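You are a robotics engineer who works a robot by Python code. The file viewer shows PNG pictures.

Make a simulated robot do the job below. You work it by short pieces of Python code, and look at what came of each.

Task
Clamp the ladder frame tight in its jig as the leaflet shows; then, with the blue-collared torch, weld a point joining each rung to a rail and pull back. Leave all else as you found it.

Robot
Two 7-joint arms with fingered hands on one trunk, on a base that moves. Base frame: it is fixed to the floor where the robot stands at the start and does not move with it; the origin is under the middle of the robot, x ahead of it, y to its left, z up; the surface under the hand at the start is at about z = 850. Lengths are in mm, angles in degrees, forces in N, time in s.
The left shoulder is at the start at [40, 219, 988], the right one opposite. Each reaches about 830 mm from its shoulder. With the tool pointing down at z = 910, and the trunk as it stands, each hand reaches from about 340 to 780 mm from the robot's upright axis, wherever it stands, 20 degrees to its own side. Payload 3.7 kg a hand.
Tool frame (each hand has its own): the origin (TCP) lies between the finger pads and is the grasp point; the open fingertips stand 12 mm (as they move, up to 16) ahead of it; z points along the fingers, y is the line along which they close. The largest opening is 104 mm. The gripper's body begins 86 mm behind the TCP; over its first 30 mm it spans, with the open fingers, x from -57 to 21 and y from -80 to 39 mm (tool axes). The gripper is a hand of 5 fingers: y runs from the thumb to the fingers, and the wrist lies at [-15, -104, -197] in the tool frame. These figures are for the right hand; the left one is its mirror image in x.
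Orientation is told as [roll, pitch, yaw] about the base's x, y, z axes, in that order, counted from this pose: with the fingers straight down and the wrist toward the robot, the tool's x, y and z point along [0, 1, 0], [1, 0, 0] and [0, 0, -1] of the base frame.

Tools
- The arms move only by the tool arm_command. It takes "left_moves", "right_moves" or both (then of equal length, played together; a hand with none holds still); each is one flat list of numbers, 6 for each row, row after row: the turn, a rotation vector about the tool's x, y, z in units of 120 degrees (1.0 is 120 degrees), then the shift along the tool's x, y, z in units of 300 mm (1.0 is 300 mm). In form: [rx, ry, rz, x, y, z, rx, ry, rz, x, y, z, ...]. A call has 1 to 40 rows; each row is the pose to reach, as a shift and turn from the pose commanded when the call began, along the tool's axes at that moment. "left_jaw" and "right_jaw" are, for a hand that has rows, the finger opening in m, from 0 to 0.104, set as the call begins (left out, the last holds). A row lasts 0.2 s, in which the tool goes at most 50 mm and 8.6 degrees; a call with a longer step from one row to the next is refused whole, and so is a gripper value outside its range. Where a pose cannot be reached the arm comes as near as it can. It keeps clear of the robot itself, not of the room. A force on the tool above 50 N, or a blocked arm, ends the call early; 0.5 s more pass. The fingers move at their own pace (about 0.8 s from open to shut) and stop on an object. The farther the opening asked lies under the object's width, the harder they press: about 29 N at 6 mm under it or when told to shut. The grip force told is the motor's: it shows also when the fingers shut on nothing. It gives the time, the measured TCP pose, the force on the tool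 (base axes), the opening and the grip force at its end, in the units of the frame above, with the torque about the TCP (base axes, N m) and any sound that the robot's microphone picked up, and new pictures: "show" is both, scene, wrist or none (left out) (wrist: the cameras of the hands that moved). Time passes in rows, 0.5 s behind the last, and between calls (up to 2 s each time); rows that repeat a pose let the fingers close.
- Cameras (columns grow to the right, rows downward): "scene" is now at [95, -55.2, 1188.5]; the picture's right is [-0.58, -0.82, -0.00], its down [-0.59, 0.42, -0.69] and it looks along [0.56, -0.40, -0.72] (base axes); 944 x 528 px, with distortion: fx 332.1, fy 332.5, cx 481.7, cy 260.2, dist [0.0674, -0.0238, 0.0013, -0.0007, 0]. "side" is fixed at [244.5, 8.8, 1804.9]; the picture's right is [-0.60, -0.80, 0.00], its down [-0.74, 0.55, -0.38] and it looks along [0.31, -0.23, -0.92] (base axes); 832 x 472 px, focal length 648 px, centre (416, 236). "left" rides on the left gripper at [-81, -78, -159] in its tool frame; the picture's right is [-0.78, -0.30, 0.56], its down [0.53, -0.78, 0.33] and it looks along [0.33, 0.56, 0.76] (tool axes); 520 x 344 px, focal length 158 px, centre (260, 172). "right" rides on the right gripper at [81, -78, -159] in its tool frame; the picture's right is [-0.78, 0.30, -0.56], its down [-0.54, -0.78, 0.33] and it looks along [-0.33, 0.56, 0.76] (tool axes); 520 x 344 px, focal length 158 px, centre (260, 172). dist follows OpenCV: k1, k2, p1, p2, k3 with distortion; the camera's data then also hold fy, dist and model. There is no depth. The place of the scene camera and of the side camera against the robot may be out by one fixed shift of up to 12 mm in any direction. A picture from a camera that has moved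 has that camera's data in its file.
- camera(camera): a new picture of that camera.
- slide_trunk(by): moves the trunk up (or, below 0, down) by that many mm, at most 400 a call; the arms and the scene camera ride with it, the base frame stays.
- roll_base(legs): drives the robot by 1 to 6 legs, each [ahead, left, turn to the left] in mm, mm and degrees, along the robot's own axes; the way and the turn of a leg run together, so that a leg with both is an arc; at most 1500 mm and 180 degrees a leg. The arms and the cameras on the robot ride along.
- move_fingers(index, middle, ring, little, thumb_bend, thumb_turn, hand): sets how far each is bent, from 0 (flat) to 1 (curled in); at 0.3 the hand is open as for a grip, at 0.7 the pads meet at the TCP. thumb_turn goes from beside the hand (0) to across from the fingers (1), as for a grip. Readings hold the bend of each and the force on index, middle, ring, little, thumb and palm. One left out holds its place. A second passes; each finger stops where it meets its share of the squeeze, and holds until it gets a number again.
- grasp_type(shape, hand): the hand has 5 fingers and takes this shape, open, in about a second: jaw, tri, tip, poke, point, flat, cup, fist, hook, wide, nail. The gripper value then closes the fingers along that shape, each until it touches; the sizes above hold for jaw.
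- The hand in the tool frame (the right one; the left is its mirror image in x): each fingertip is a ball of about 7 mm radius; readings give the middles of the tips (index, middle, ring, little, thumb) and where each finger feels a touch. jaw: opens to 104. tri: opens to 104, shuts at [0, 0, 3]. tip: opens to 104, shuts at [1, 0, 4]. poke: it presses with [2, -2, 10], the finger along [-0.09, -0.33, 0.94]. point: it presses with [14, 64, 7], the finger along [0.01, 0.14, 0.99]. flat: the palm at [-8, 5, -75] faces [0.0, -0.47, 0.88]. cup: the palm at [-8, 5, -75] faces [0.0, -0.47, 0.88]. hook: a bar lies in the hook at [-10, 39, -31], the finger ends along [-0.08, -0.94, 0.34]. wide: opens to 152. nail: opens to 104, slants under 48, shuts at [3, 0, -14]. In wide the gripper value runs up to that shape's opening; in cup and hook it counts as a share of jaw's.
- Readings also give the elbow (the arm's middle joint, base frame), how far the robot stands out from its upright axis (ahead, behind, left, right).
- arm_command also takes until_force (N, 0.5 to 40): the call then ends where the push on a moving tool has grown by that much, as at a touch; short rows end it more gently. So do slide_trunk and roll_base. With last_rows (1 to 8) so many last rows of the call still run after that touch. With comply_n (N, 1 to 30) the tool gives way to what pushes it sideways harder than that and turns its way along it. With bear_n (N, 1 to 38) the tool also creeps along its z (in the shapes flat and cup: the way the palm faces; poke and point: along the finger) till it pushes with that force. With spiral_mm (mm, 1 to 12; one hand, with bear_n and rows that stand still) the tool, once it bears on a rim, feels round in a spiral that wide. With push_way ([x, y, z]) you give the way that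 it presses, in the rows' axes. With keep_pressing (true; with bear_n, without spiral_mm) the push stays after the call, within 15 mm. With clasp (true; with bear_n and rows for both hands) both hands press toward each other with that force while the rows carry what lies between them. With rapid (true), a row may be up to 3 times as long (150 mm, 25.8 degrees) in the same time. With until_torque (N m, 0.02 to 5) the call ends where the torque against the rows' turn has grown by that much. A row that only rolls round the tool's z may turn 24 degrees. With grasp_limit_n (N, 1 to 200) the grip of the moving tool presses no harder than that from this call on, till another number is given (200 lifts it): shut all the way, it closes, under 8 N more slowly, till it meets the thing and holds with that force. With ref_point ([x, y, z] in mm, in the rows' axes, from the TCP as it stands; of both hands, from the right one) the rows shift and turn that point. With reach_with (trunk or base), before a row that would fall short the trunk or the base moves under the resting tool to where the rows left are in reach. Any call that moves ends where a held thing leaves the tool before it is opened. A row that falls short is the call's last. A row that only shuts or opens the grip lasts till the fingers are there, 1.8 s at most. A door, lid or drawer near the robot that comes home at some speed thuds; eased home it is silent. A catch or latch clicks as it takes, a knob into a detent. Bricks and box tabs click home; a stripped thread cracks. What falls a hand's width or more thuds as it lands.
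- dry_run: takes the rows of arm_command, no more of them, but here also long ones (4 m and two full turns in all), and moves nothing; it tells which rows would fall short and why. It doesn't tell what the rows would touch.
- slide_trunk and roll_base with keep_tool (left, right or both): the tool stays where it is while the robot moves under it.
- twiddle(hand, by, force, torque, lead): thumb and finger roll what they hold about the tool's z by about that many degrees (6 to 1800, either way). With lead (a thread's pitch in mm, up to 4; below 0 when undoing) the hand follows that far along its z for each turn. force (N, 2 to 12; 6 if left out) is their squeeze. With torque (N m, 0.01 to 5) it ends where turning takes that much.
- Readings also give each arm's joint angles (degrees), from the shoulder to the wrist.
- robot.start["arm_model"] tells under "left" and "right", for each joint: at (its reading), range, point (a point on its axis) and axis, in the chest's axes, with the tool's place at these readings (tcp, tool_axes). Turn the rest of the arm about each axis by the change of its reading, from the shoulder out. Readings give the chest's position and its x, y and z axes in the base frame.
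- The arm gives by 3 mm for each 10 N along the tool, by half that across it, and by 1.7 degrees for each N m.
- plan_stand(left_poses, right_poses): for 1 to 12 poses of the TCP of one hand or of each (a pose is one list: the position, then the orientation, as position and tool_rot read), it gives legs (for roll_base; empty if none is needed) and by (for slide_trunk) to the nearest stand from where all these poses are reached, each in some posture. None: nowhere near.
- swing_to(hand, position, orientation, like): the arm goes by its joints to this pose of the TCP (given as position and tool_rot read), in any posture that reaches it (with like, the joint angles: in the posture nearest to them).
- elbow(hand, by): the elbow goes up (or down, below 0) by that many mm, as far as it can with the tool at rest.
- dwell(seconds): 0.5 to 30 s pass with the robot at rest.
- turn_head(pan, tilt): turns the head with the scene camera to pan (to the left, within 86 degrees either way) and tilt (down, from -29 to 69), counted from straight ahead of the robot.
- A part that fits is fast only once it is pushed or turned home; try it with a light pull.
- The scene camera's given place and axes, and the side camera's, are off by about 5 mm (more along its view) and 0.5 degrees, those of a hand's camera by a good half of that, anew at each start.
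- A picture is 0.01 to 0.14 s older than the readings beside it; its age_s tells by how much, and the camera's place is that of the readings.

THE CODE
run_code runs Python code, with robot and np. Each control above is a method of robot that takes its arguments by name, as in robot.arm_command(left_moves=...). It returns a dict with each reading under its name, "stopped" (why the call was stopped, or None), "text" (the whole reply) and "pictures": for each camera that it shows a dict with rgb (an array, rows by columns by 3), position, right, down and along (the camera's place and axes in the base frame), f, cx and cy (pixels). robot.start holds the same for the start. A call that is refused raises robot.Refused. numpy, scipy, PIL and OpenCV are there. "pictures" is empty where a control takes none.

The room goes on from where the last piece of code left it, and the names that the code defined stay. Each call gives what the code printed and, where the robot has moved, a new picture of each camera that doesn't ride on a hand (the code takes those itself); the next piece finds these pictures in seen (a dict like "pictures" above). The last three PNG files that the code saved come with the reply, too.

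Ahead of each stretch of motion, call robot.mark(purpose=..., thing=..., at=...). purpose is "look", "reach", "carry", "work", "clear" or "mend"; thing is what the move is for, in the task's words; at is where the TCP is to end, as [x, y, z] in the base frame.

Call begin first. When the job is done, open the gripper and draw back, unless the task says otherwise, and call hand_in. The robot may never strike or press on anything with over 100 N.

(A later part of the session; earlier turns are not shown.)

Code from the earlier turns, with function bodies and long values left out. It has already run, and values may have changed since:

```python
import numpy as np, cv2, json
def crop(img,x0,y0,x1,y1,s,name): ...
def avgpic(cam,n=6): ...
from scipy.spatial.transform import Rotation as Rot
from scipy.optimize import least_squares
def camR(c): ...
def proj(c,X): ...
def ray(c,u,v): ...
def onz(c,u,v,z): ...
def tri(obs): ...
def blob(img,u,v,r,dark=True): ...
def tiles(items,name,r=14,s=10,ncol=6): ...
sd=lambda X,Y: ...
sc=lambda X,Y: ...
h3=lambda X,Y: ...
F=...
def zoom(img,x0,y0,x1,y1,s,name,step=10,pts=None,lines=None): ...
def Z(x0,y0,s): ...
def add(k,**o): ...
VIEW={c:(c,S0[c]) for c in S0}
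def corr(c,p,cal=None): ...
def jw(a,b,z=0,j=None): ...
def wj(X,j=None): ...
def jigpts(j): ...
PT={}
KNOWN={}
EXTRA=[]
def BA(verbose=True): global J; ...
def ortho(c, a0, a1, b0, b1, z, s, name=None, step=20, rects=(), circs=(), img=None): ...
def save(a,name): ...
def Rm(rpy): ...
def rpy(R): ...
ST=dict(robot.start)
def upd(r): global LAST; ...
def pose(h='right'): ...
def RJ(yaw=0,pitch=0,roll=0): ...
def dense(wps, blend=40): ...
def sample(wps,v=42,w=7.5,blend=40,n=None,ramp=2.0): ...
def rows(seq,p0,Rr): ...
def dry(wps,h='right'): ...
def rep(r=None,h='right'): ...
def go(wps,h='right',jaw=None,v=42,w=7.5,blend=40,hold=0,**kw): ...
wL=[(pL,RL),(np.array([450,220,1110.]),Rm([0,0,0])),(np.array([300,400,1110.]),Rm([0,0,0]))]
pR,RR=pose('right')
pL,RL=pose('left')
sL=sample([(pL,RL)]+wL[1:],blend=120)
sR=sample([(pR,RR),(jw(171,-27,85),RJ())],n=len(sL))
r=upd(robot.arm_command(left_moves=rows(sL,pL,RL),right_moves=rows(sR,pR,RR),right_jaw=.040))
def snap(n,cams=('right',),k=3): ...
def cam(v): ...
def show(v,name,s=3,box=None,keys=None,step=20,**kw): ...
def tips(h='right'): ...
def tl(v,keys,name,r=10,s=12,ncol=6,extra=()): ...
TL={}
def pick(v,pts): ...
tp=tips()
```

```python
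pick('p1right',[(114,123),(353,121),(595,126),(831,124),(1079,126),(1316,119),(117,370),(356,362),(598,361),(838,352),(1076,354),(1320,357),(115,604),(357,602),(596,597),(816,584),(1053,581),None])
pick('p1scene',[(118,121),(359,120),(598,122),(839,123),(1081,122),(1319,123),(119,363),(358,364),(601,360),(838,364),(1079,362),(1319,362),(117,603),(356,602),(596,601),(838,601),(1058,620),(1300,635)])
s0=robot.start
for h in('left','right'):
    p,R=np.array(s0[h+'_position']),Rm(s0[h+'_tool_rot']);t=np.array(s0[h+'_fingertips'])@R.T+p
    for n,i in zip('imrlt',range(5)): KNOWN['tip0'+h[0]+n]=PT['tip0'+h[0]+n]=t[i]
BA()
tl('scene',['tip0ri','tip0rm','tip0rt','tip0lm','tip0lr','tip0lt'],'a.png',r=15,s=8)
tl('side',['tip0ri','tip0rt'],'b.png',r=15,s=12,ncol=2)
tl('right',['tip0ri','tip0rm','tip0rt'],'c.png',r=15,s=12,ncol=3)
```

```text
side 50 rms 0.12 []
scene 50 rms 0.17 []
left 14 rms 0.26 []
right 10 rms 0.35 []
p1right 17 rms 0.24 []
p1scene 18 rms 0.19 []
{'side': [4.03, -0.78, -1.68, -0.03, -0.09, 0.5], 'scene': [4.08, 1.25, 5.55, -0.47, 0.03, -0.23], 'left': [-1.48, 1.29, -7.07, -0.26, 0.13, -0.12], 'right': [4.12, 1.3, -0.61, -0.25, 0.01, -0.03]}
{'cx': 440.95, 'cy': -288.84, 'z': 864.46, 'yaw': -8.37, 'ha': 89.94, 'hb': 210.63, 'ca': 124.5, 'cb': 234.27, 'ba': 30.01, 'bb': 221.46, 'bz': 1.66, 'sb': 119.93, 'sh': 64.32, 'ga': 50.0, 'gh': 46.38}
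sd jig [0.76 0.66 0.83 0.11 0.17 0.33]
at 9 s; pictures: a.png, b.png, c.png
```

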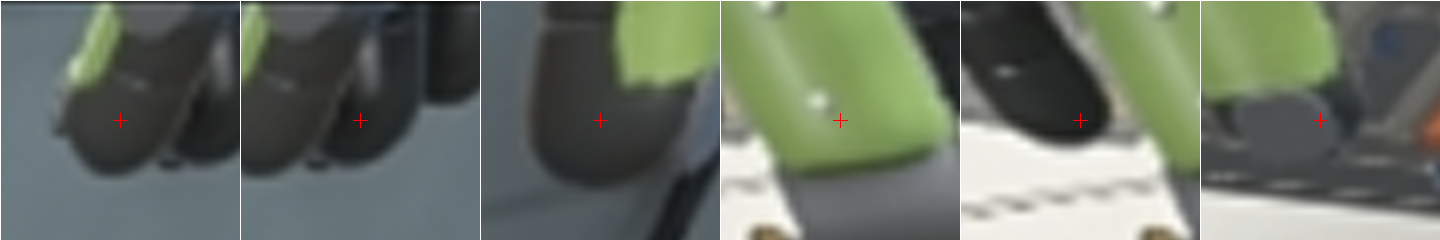

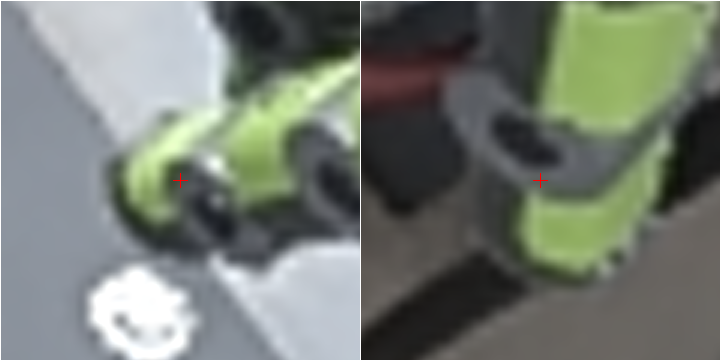

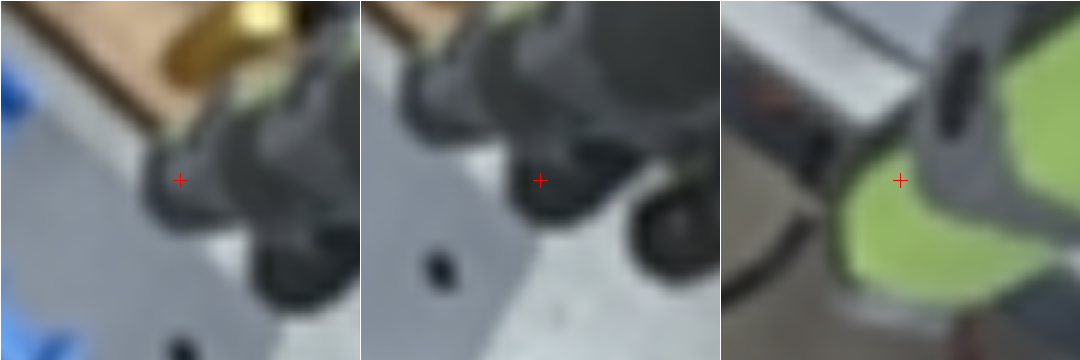

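```python
pick('right',[(196,178),(557,176),None]);pick('scene',[(117,125),(355,115),(600,118),None,(1070,105),None])
EXTRA.append(lambda j,p:(j['z']-862)/1.0)
BA()
for k in ['P1t','P1b','P2t','P2b','P3t','P3b','P4t','P4b']: print(k,wj(PT[k]))
PIN=[(wj(PT['P%dt'%i])*.7+wj(PT['P%db'%i])*.3)[:2] for i in (1,2,3,4)];print(PIN)
robot.mark(purpose='reach',thing='first locating pin',at=list(jw(*PIN[0],30)))
go([(jw(*PIN[0],60),RJ()),(jw(*PIN[0],30),RJ())],v=25,blend=15)
snap('p2',('right','scene'))
tp=tips();print([wj(t) for t in tp])
for n,i in(('i',0),('m',1),('t',4)): KNOWN['tip2'+n]=PT['tip2'+n]=tp[i]
show('p2right','a.png',s=8,box=(190,140,350,290),keys=['tip2i','tip2m','tip2t','P1t','P1b','P2t','P4t','W1','W2','kNL','kNR','tFL'])
show('p2scene','b.png',s=10,box=(450,70,600,180),keys=['tip2i','tip2m','tip2t','P1t','P1b','P2t']);
```

```text
side 50 rms 0.12 []
scene 54 rms 0.22 [('tip0ri', [0.1, -1.1])]
left 14 rms 0.26 []
right 12 rms 0.45 [('tip0ri', [-1.0, -0.0]), ('tip0rm', [-1.1, 0.2])]
p1right 17 rms 0.24 []
p1scene 18 rms 0.24 [('tip1t', [-0.2, -1.2])]
{'side': [4.96, -0.63, -0.97, -0.02, -0.11, 0.33], 'scene': [5.62, 1.25, 6.27, -0.5, -0.03, -0.37], 'left': [-0.5, 1.39, -6.97, -0.39, 0.11, -0.24], 'right': [3.48, 1.66, 0.28, -0.21, 0.08, -0.18]}
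{'cx': 440.92, 'cy': -289.84, 'z': 863.71, 'yaw': -8.2, 'ha': 89.91, 'hb': 210.72, 'ca': 124.45, 'cb': 234.38, 'ba': 30.0, 'bb': 221.54, 'bz': 1.72, 'sb': 119.98, 'sh': 64.39, 'ga': 50.01, 'gh': 46.35}
sd jig [0.51 0.43 0.48 0.09 0.16 0.31]
P1t [170.03 -30.17  42.05]
P1b [170.94 -30.98   1.2 ]
P2t [170.07 -75.03  42.46]
P2b [170.68 -75.81   1.75]
P3t [ 169.83 -119.93   42.35]
P3b [ 170.9  -121.2     1.66]
P4t [ 169.83 -164.86   42.2 ]
P4b [ 171.34 -166.63    1.27]
[array([170.3 , -30.41]), array([170.26, -75.27]), array([ 170.15, -120.31]), array([ 170.28, -165.39])]
t 10.9 stop None | jig [170.39 -31.28  31.99] rot [-0.2 -0.2 -8.3] F [-0.2, -0.1, 0.3] T [0.05, -0.03, -0.04] gap 37.7 grip 0.1 ff [0.1, 0.0, 0.1, 0.1, 0.0, 0.0]
   extra {"right joints allow a turn about the tool's z of": [60.0, -70.0]}
[array([197.51, -22.24,  28.65]), array([196.98, -40.44,  28.01]), array([162.45, -56.28,  87.15]), array([162.31, -67.15,  93.59]), array([143.6 , -31.85,  28.7 ])]
at 11 s; pictures: scene, side, a.png, b.png
```

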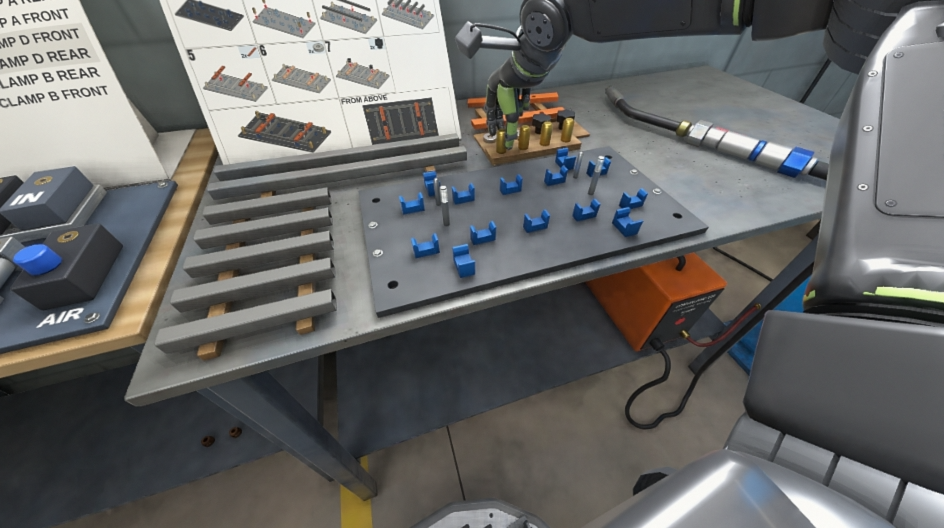

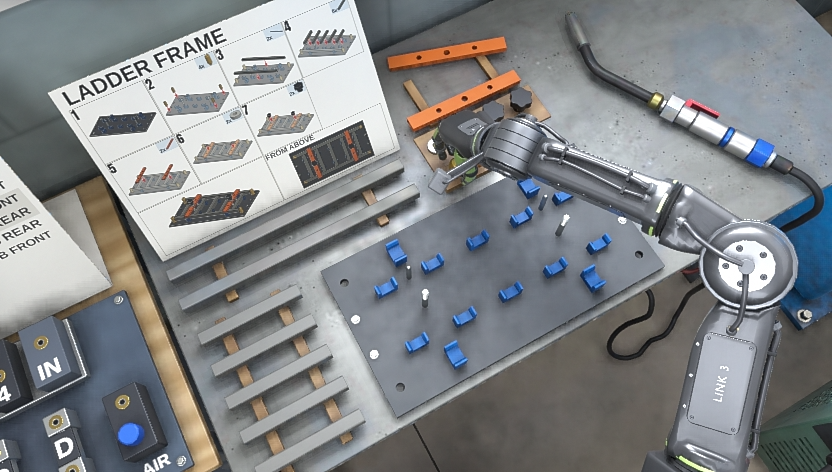

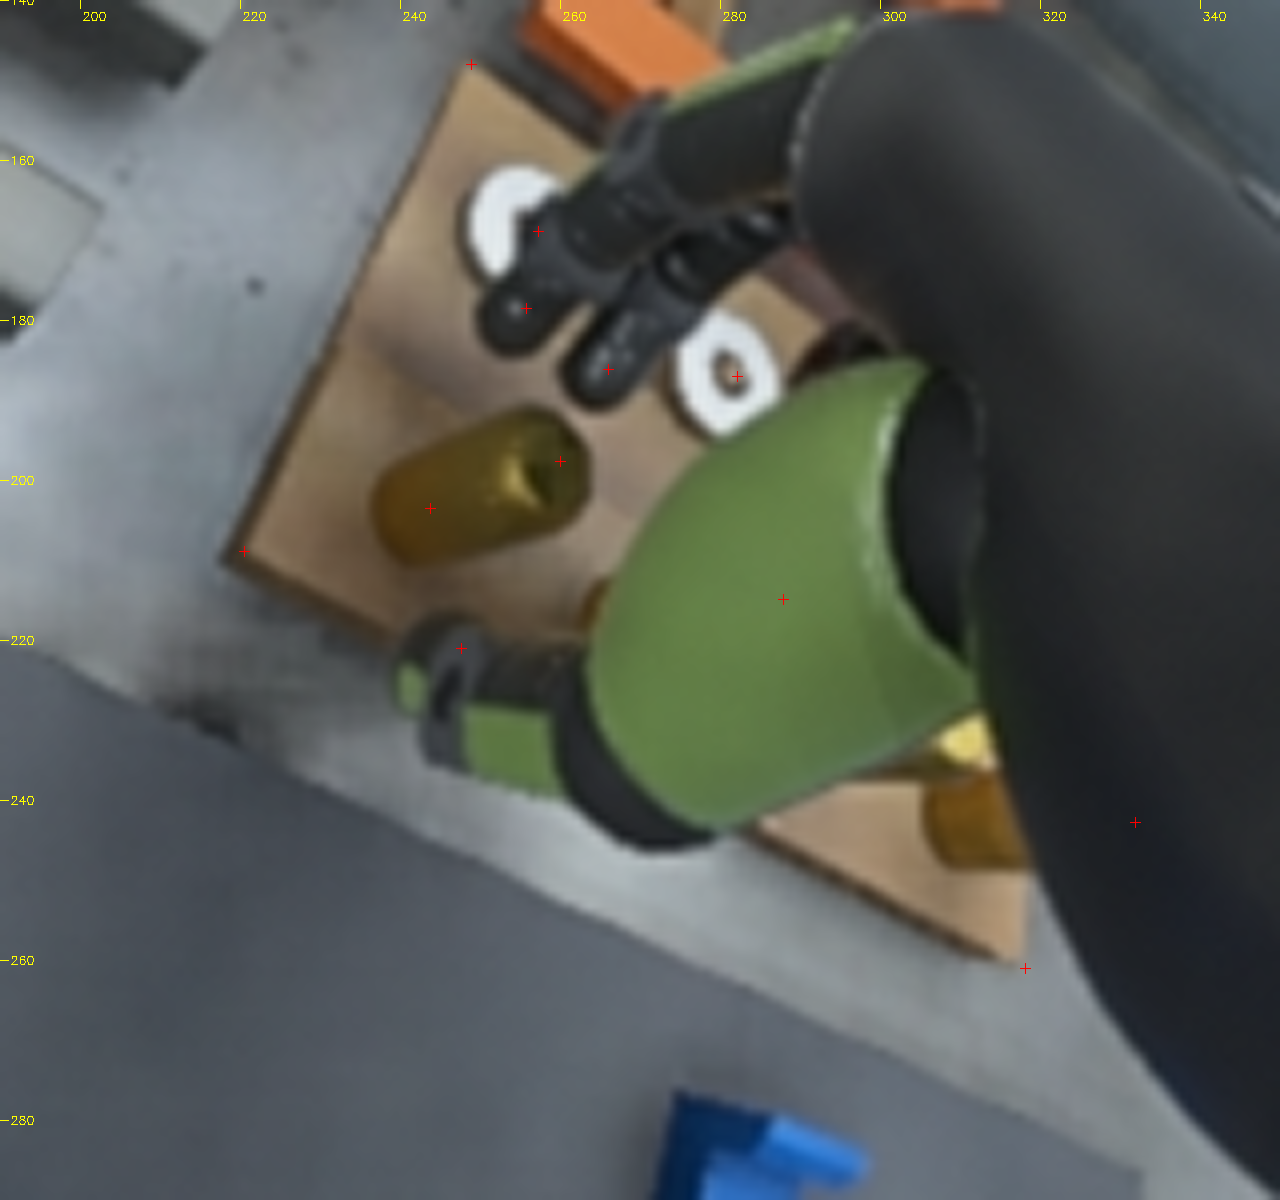

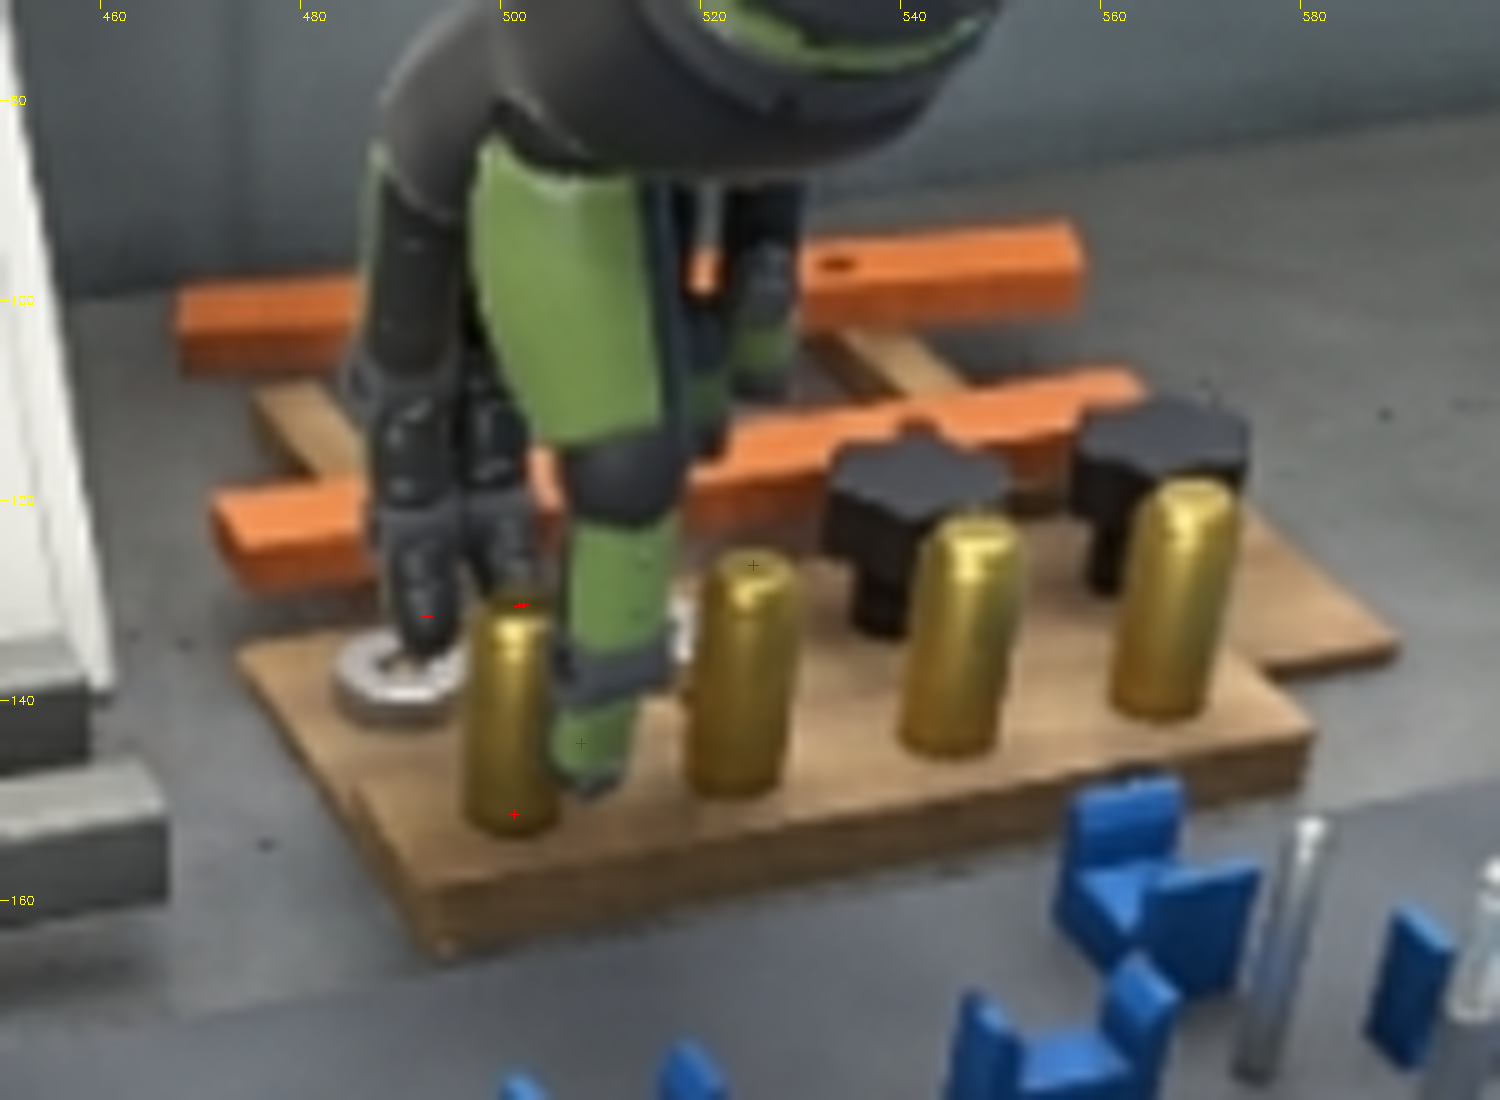

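```python
def grip(jaw,h='right',n=1,**kw):
    r=upd(robot.arm_command(**{h+'_moves':[0.]*6*n,h+'_jaw':jaw/1000},**kw));rep(r,h);print('   tips',r[h+'_fingertips']);return r
r=grip(0);print(r['text'])
```

```text
t 12.4 stop None | jig [170.48 -31.27  31.59] rot [-0.2 -0.2 -8.3] F [0.1, -0.1, -0.2] T [0.01, -0.04, 0.0] gap 11.3 grip 19.9 ff [9.0, 8.2, 0.0, 0.0, 17.6, 0.0]
   extra {'left_mean force': [0.18, 0.05, -0.11], 'right_mean force': [0.41, -0.09, 0.21], 'right_touch': [[6.2, 7.7, 4.2], [-5.4, 8.3, 4.1], None, None, [0.9, -9.8, 2.1]], "right joints allow a turn about the tool's z of": [60.0, -70.0]}
   tips [[10.0, 10.9, 4.0], [-9.1, 11.7, 2.4], [-25.3, -6.8, -57.1], [-35.7, -8.0, -62.8], [0.7, -13.7, 3.8]]
time: 12.4
left_position: [300.3, 400.2, 1110.0]
left_tool_rot: [-0.1, 0.1, 0.0]
left_force: [0.2, -0.3, 0.0]
left_mean force: [0.18, 0.05, -0.11]
left_ft_torque: [0.01, 0.0, -0.01]
left_finger_gap: 103.6
left_grip_force: 0.0
left_shape: jaw
left_bend: [0.3, 0.3, 0.3, 0.3, 0.3, 0.97]
left_finger forces: [0.1, 0.0, 0.0, 0.1, 0.0, 0.0]
left_fingertips: [[-6.1, 58.0, 3.0], [11.3, 58.8, 4.0], [27.4, 60.1, 0.5], [43.1, 56.7, -19.5], [0.1, -59.3, 2.4]]
left_joint angles: [150.1, 78.1, -85.1, 104.2, 102.2, -115.4, 29.1]
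left_elbow: [82.0, 524.7, 1062.9]
right_position: [605.2, -345.1, 895.3]
right_tool_rot: [-0.2, -0.2, -8.3]
right_force: [0.1, -0.1, -0.2]
right_mean force: [0.41, -0.09, 0.21]
right_ft_torque: [0.01, -0.04, 0.0]
right_finger_gap: 11.3
right_grip_force: 19.9
right_shape: tri
right_bend: [0.66, 0.67, 0.96, 0.97, 0.65, 1.0]
right_finger forces: [9.0, 8.2, 0.0, 0.0, 17.6, 0.0]
right_fingertips: [[10.0, 10.9, 4.0], [-9.1, 11.7, 2.4], [-25.3, -6.8, -57.1], [-35.7, -8.0, -62.8], [0.7, -13.7, 3.8]]
right_touch: [[6.2, 7.7, 4.2], [-5.4, 8.3, 4.1], -, -, [0.9, -9.8, 2.1]]
right_joint angles: [-44.7, 137.5, 34.9, 82.0, 101.8, -45.5, 39.4]
right_elbow: [221.0, -424.0, 1148.2]
right joints allow a turn about the tool's z of: [60.0, -70.0]
trunk travel left (down, up): [-225.0, 246.0]
robot x, y, heading: [-0.7, -0.8, -0.2]
stands out: [656.0, 428.0, 589.0, 501.0]
chest position: [0.5, 0.4, 987.2]
chest axes: [[1.0, 0.0, -0.0007], [0.0, 1.0, -0.0004], [0.0007, 0.0004, 1.0]]
head pan, tilt: [-27.1, 46.1]
at 12 s; pictures: scene, side
```

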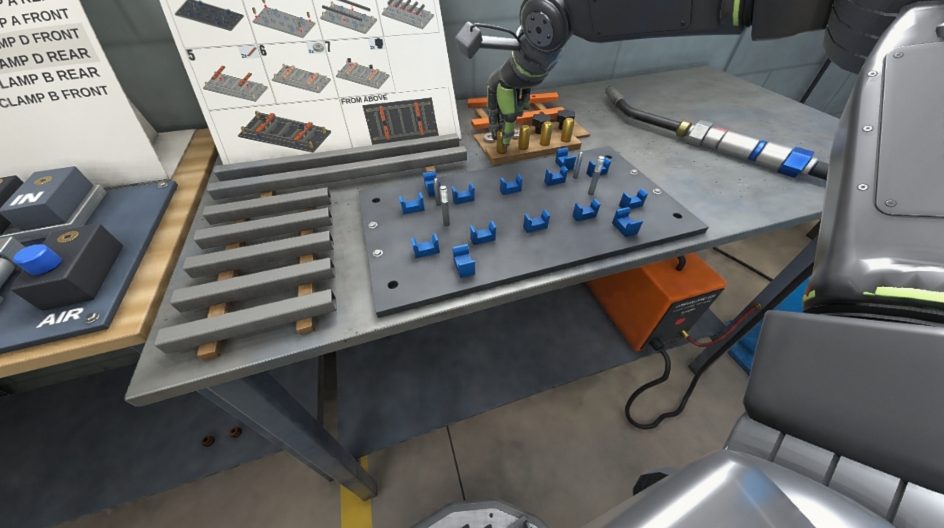

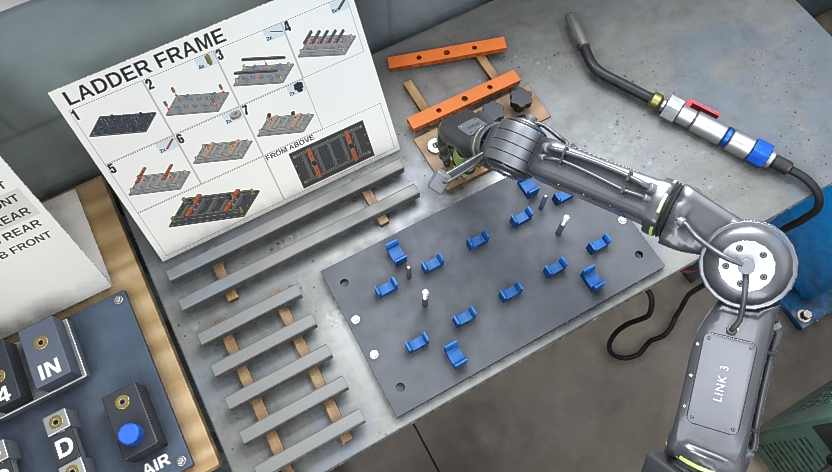

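```python
def circ(t):
    t=np.array([x for x in t if x is not None])[:,:2]
    s=least_squares(lambda c:np.linalg.norm(t-c[:2],axis=1)-c[2],[0,0,10]);return s.x
print(circ(r['right_touch']))
HOLE={'FL':(90,210.7),'NL':(-90,210.7),'NR':(-90,-210.7),'FR':(90,-210.7)}
p,R=pose();a=wj(p)
robot.mark(purpose='carry',thing='first locating pin',at=list(jw(*HOLE['FL'],31)))
go([(jw(a[0],a[1],100),RJ(),30),(jw(*HOLE['FL'],95),RJ(),30),(jw(*HOLE['FL'],55),RJ())],v=36)
print(LAST.get('right_touch'),LAST['right_joint angles'],LAST['right_elbow'])
snap('p3',('right','scene'))
show('p3right','a.png',s=3)
p,R=pose()
zoom(cam('p3scene')['rgb'],330,130,450,230,10,'b.png',pts=proj(cam('p3scene'),[p+R@[0,0,z] for z in(-10,0,10,20,30,40)]+[PT['hFL']]));
```

```text
[-0.01  0.03  9.87]
t 14.8 stop None | jig [106.95 163.56  96.39] rot [ 0.3  0.  -8.4] F [-0.4, 0.1, -1.6] T [0.03, 0.02, 0.0] gap 6.6 grip 28.6 ff [19.8, 28.0, 0.0, 0.0, 27.0, 0.0]
   extra {'right_touch': [[9.6, 7.3, 4.0], [-3.7, 8.0, 6.3], None, None, [6.9, -8.0, 1.9]], 'right hand out of reach, approached as far as the arm can': 'row 9 (row 9: joint 1, 2 at its end (1 is at the shoulder); short by 19.0 mm and 0.0 degrees)', "right joints allow a turn about the tool's z of": [0.0, -80.0]}
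[[9.6, 7.3, 4.0], [-3.7, 8.0, 6.3], None, None, [6.9, -8.0, 1.9]] [-66.6, 146.7, 87.7, 89.4, 76.1, -84.4, 64.4] [293.3, -377.7, 1096.5]
at 15 s; pictures: scene, side, a.png, b.png
```

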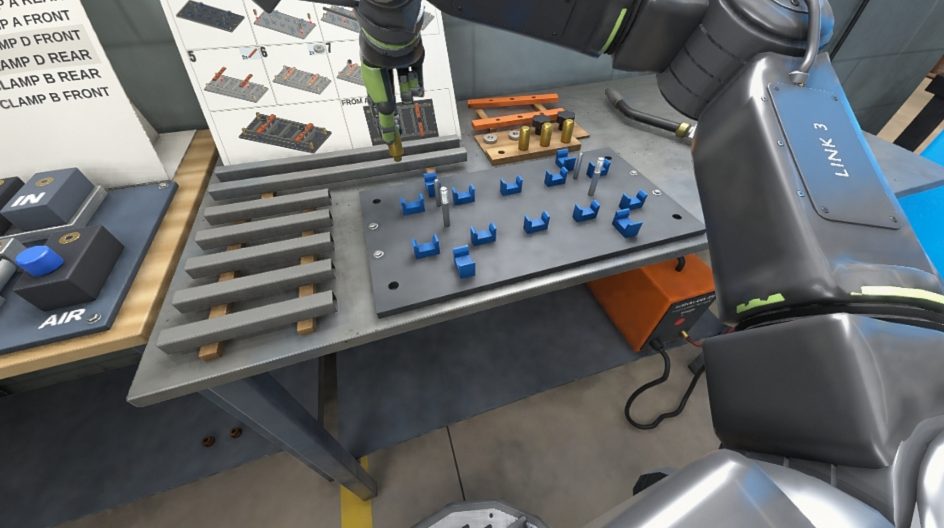

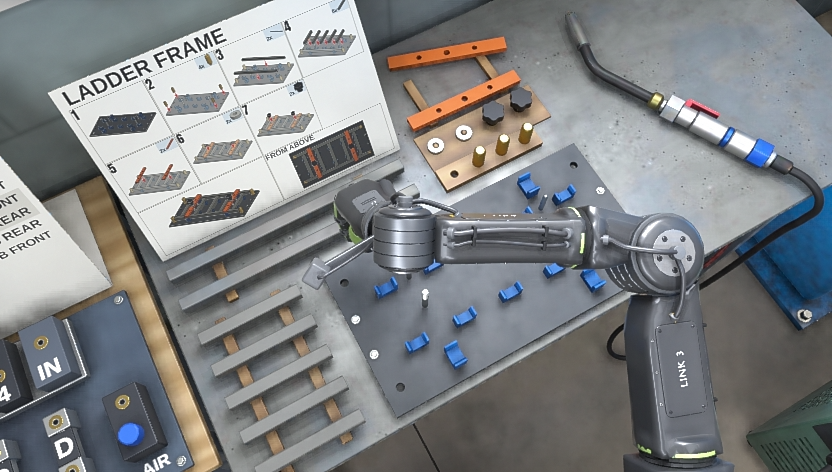

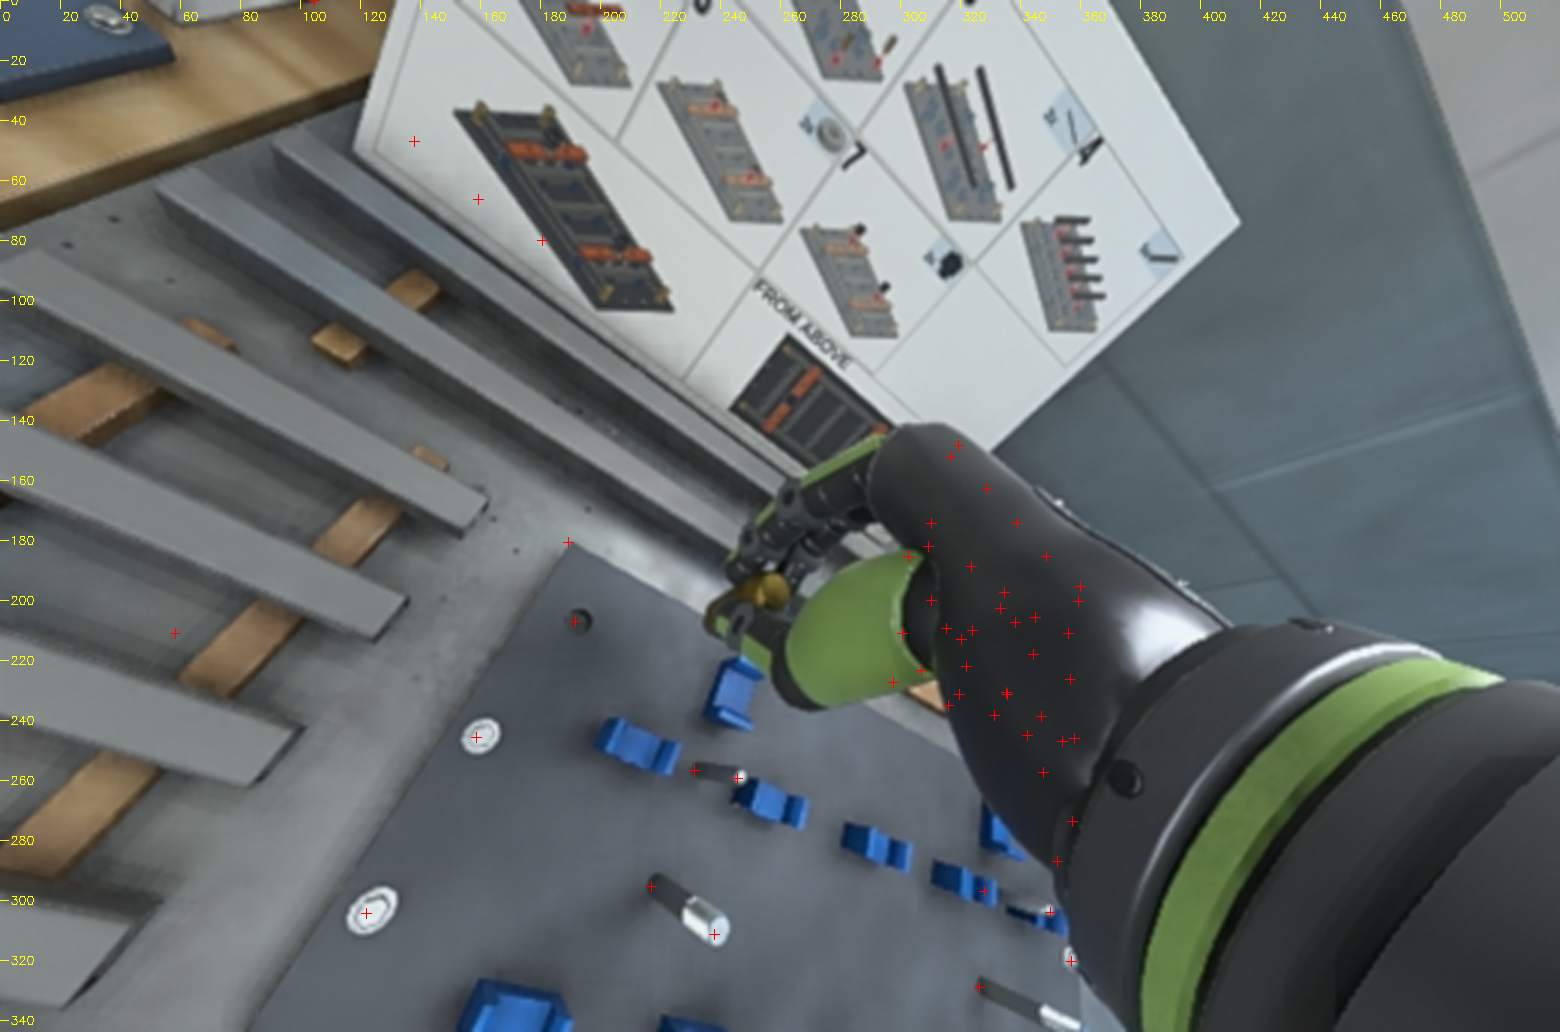

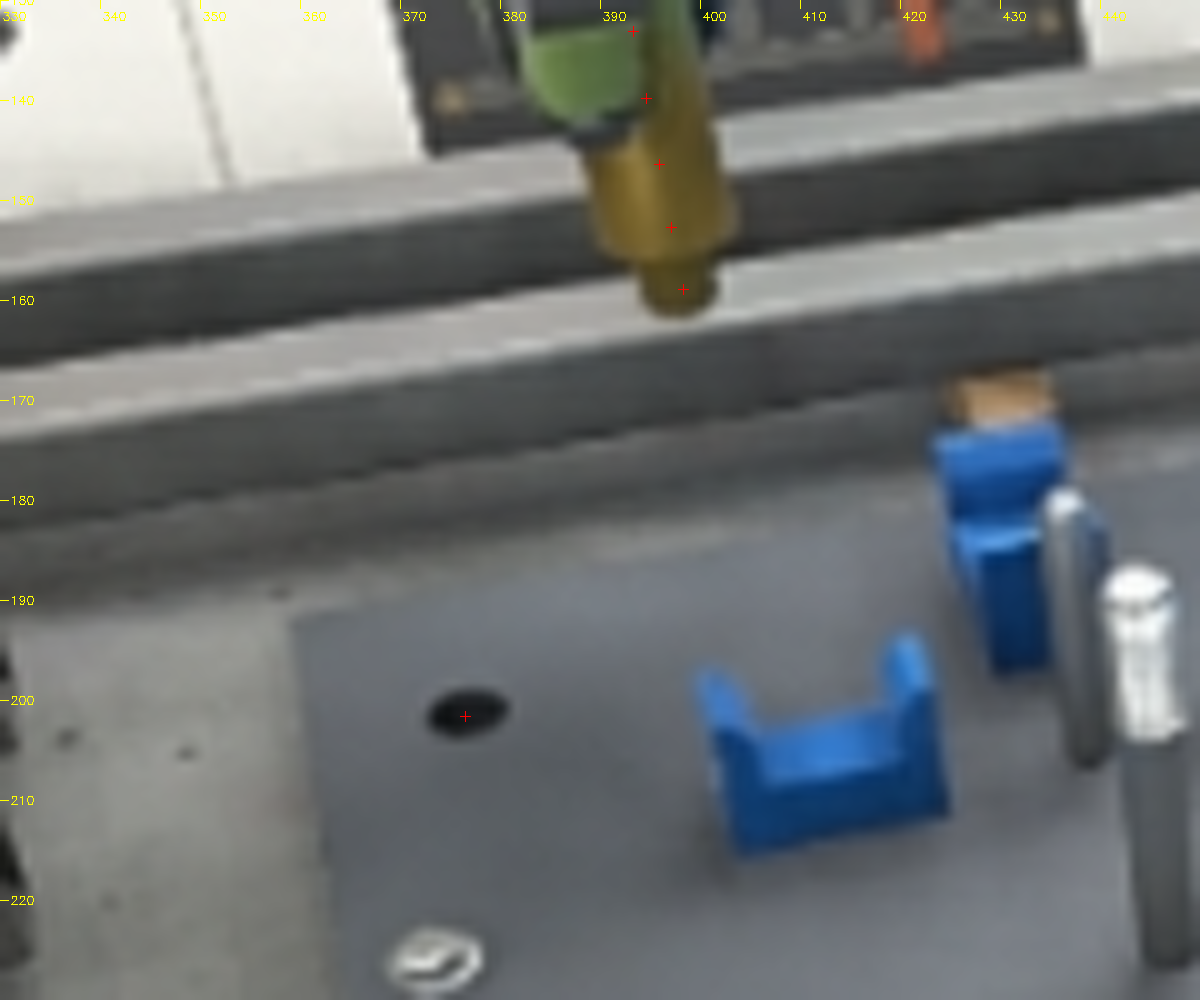

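```python
AM=robot.start['arm_model']
def fk(q,h='right',full=False):
    m=AM[h];T=np.eye(4);pts=[];axs=[]
    for i in range(7):
        a=np.array(m['axis'][i]);a=a/np.linalg.norm(a);p=np.array(m['point'][i])
        pts.append(T[:3,:3]@p+T[:3,3]);axs.append(T[:3,:3]@a)
        th=np.radians(q[i]-m['at'][i]);K=np.array([[0,-a[2],a[1]],[a[2],0,-a[0]],[-a[1],a[0],0]])
        Ri=np.eye(3)+np.sin(th)*K+(1-np.cos(th))*K@K
        Ti=np.eye(4);Ti[:3,:3]=Ri;Ti[:3,3]=p-Ri@p;T=T@Ti
    P_=T[:3,:3]@np.array(m['tcp'])+T[:3,3];R_=T[:3,:3]@np.array(m['tool_axes']).T
    return (P_,R_,np.array(pts),np.array(axs)) if full else (P_,R_)
def chest(): return np.array(ST['chest position']),np.array(ST['chest axes']).T
cp,cR=chest();P_,R_=fk(ST['right_joint angles']);print(cp+cR@P_,ST['right_position'],rpy(cR@R_))
def ik(p,R,q0,h='right',ch=None,iters=60,wpost=0.0,margin=2):
    cp,cR=ch or chest();pt=cR.T@(p-cp);Rt=cR.T@R;rg=np.array(AM[h]['range']);lo,hi=rg[:,0]+margin,rg[:,1]-margin
    q=np.clip(np.array(q0,float),lo,hi)
    for it in range(iters):
        P_,R_,pts,axs=fk(q,h,True)
        e=np.r_[pt-P_,200*Rot.from_matrix(Rt@R_.T).as_rotvec()]
        if np.linalg.norm(e)<.3: break
        Jm=np.vstack([np.cross(axs,P_-pts).T,200*axs.T])
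        act=np.ones(7,bool)
        for k in range(3):
            Ja=Jm*act;dq=np.degrees(Ja.T@np.linalg.solve(Ja@Ja.T+100*np.eye(6),e))
            blk=((q<=lo)&(dq<0))|((q>=hi)&(dq>0))
            if not blk.any(): break
            act&=~blk
        dq*=min(1,15/max(np.abs(dq).max(),1e-9));q=np.clip(q+dq,lo,hi)
    return q,np.linalg.norm(e)
rng=np.random.default_rng(0)
def margin(q,h='right'):
    rg=np.array(AM[h]['range']);return np.minimum(q-rg[:,0],rg[:,1]-q).min()
def sols(p,R,h='right',ch=None,n=25):
    rg=np.array(AM[h]['range']);o=[]
    for i in range(n):
        q,e=ik(p,R,rng.uniform(rg[:,0],rg[:,1]),h,ch,iters=50)
        if e<1: o.append(q)
    return sorted(o,key=lambda q:-margin(q,h))
def elb(q,h='right',ch=None):
    cp,cR=ch or chest();return cp+cR@fk(q,h,True)[2][3]
for nm,p,R in [('FL',jw(90,211,30),RJ()),('FL30',jw(90,211,30),RJ(30)),('NL',jw(-90,211,30),RJ()),('NL45',jw(-90,211,30),RJ(45)),('rail2',jw(222,240,10),RJ()),('rung1',jw(-100,356,10),RJ()),('rung5',jw(108,356,10),RJ()),('put160',jw(0,160,20),RJ(90)),('put-160',jw(0,-160,20),RJ(90))]:
    o=sols(p,R);print(nm,len(o))
    for q in o[:4]: print('    ',q.round(),'m',margin(q).round(),'elbow',elb(q).round())
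```

```text
[ 568.92 -142.06  962.25] [570.1, -143.2, 960.1] [ 0.02 -0.14 -8.33]
FL 9
     [ 95.  28. -78.  94.  60. -93.  70.] m 22.0 elbow [ 327. -348. 1018.]
     [  91.   27.  -72.   94. -124.   96. -112.] m 19.0 elbow [ 330. -344. 1001.]
     [ 134.   18. -133.   94.  -87.   54. -100.] m 14.0 elbow [ 271. -300. 1191.]
     [  84.   25.  -63.   94.   49. -102.   64.] m 13.0 elbow [ 335. -332.  968.]
FL30 4
     [ 92.  34. -74.  94.  70. -77.  37.] m 38.0 elbow [ 312. -379. 1005.]
     [ 126.   30. -122.   94.   96.  -46.   42.] m 25.0 elbow [ 276. -360. 1147.]
     [ 133.   25. -135.   94.  107.  -37.   39.] m 12.0 elbow [ 263. -335. 1183.]
     [ 135.   23. -138.   94.  -70.   35. -143.] m 9.0 elbow [ 259. -326. 1192.]
NL 9
     [ 136.   27. -113.  130.   86.  -75.  109.] m 14.0 elbow [ 248. -341. 1195.]
     [ 132.   28. -109.  130.   84.  -79.  108.] m 14.0 elbow [ 259. -348. 1179.]
     [ 107.   30.  -84.  130. -105.  102.  -76.] m 13.0 elbow [ 310. -359. 1076.]
     [ 105.   30.  -82.  130. -106.  104.  -76.] m 11.0 elbow [ 313. -359. 1068.]
NL45 14
     [ 146.   36. -130.  130.   93.  -38.   54.] m 14.0 elbow [ 198. -391. 1203.]
     [ 106.   46.  -85.  130.  -99.   71. -128.] m 14.0 elbow [ 264. -431. 1057.]
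     [ 118.   46.  -98.  130.  -96.   63. -127.] m 14.0 elbow [ 249. -430. 1097.]
     [  78.   38.  -54.  130. -107.   94. -133.] m 14.0 elbow [ 296. -400.  950.]
rail2 14
     [  96.   10.  -85.   49. -117.   74. -130.] m 33.0 elbow [ 353. -253. 1027.]
     [  96.   10.  -84.   49. -117.   74. -131.] m 33.0 elbow [ 353. -253. 1025.]
     [ 105.    9. -106.   49.   82.  -65.   53.] m 32.0 elbow [ 346. -248. 1067.]
     [ 85.   6. -56.  49.  38. -84.  41.] m 29.0 elbow [ 356. -234.  974.]
rung1 4
     [ 121.    2. -100.  108.   82.  -86.  114.] m 25.0 elbow [ 315. -205. 1148.]
     [ 116.    2.  -96.  108. -101.   92.  -67.] m 23.0 elbow [ 327. -209. 1125.]
     [ 110.    3.  -91.  108. -106.   98.  -68.] m 17.0 elbow [ 339. -211. 1097.]
     [ 100.    2.  -83.  108. -113.  108.  -72.] m 7.0 elbow [ 352. -208. 1046.]
rung5 13
     [ 102.    2.  -93.   67. -113.   82. -105.] m 25.0 elbow [ 350. -209. 1056.]
     [ 98.   2. -87.  67.  61. -85.  73.] m 25.0 elbow [ 354. -209. 1037.]
     [ 96.   2. -84.  67.  58. -87.  72.] m 25.0 elbow [ 355. -208. 1028.]
     [104.   2. -96.  67.  70. -79.  76.] m 25.0 elbow [ 348. -208. 1066.]
put160 8
     [ 68.  37. -40.  97. -86.  95. 153.] m 19.0 elbow [ 288. -397.  908.]
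     [ 132.   40. -133.   97.  -29.   50.  124.] m 14.0 elbow [ 236. -410. 1148.]
     [  63.   31.  -30.   97.   88. -103.  -27.] m 12.0 elbow [ 295. -371.  882.]
     [ 63.  31. -30.  97. -92. 103. 153.] m 12.0 elbow [ 295. -371.  881.]
put-160 18
     [-43. 108.  43.  73. 140. -90. -85.] m 23.0 elbow [ 128. -513. 1063.]
     [107.  76. -94.  73. -52.  97. 102.] m 18.0 elbow [ 133. -519. 1018.]
     [-28. 129.  -3.  73.  -7.  80.  73.] m 18.0 elbow [ 150. -463. 1158.]
     [-35. 112.  29.  73. 147. -87. -89.] m 17.0 elbow [ 129. -506. 1086.]
at 15 s; pictures: none, as the robot has not moved
```

```python
print(ST['right_fingertips'])
p0,Rr=pose()
wps=[(jw(*HOLE['FR'],97),RJ(),35),(jw(*HOLE['FR'],56),RJ())]
dry(wps)
robot.mark(purpose='carry',thing='first locating pin',at=list(jw(*HOLE['FR'],31)))
go(wps,v=38,grasp_limit_n=15)
print(ST['right_fingertips'],LAST['right_joint angles'],circ(LAST['right_touch']))
snap('p4',('right','scene'))
p,R=pose()
ax=[p+R@[0,0,z] for z in(-10,0,10,20,30,40)]
show('p4right','a.png',s=8,box=(180,140,340,290),keys=['hFR','cFR','bFR','gRt','gRb'],lines=[proj(cam('p4right'),ax)])
zoom(cam('p4scene')['rgb'],550,90,670,190,10,'b.png',pts=proj(cam('p4scene'),ax+[PT['hFR']]));
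```

```text
[[12.1, 8.0, 4.1], [-7.2, 11.8, 4.3], [-25.8, -3.7, -66.6], [-37.0, -5.9, -70.6], [9.2, -11.2, 2.3]]
every row is in reach
right fingertips at the last pose, as now bent (base frame): [[509.0, -501.0, 916.0], [510.0, -521.0, 916.0], [492.0, -537.0, 986.0], [488.0, -548.0, 990.0], [490.0, -502.0, 918.0]]
t 18.6 stop None | jig [  90.76 -210.06   55.69] rot [-0.2 -0.3 -8.3] F [-0.1, 0.2, -0.8] T [0.02, 0.02, -0.02] gap 9.7 grip 15.1 ff [5.3, 13.0, 0.0, 0.1, 12.1, 0.1]
   extra {'right_touch': [[4.0, 5.4, 3.2], [-8.1, 10.2, 3.2], None, None, [-2.6, -7.6, 2.6]], "right joints allow a turn about the tool's z of": [130.0, -80.0]}
[[7.8, 6.1, 2.8], [-8.1, 15.4, 4.2], [-25.8, -3.7, -66.6], [-37.0, -5.9, -70.6], [-1.3, -11.8, 1.6]] [-46.0, 103.2, 60.5, 85.1, 88.3, -68.2, 15.6] [-4.53  1.55  9.35]
at 19 s; pictures: scene, side, a.png, b.png
```

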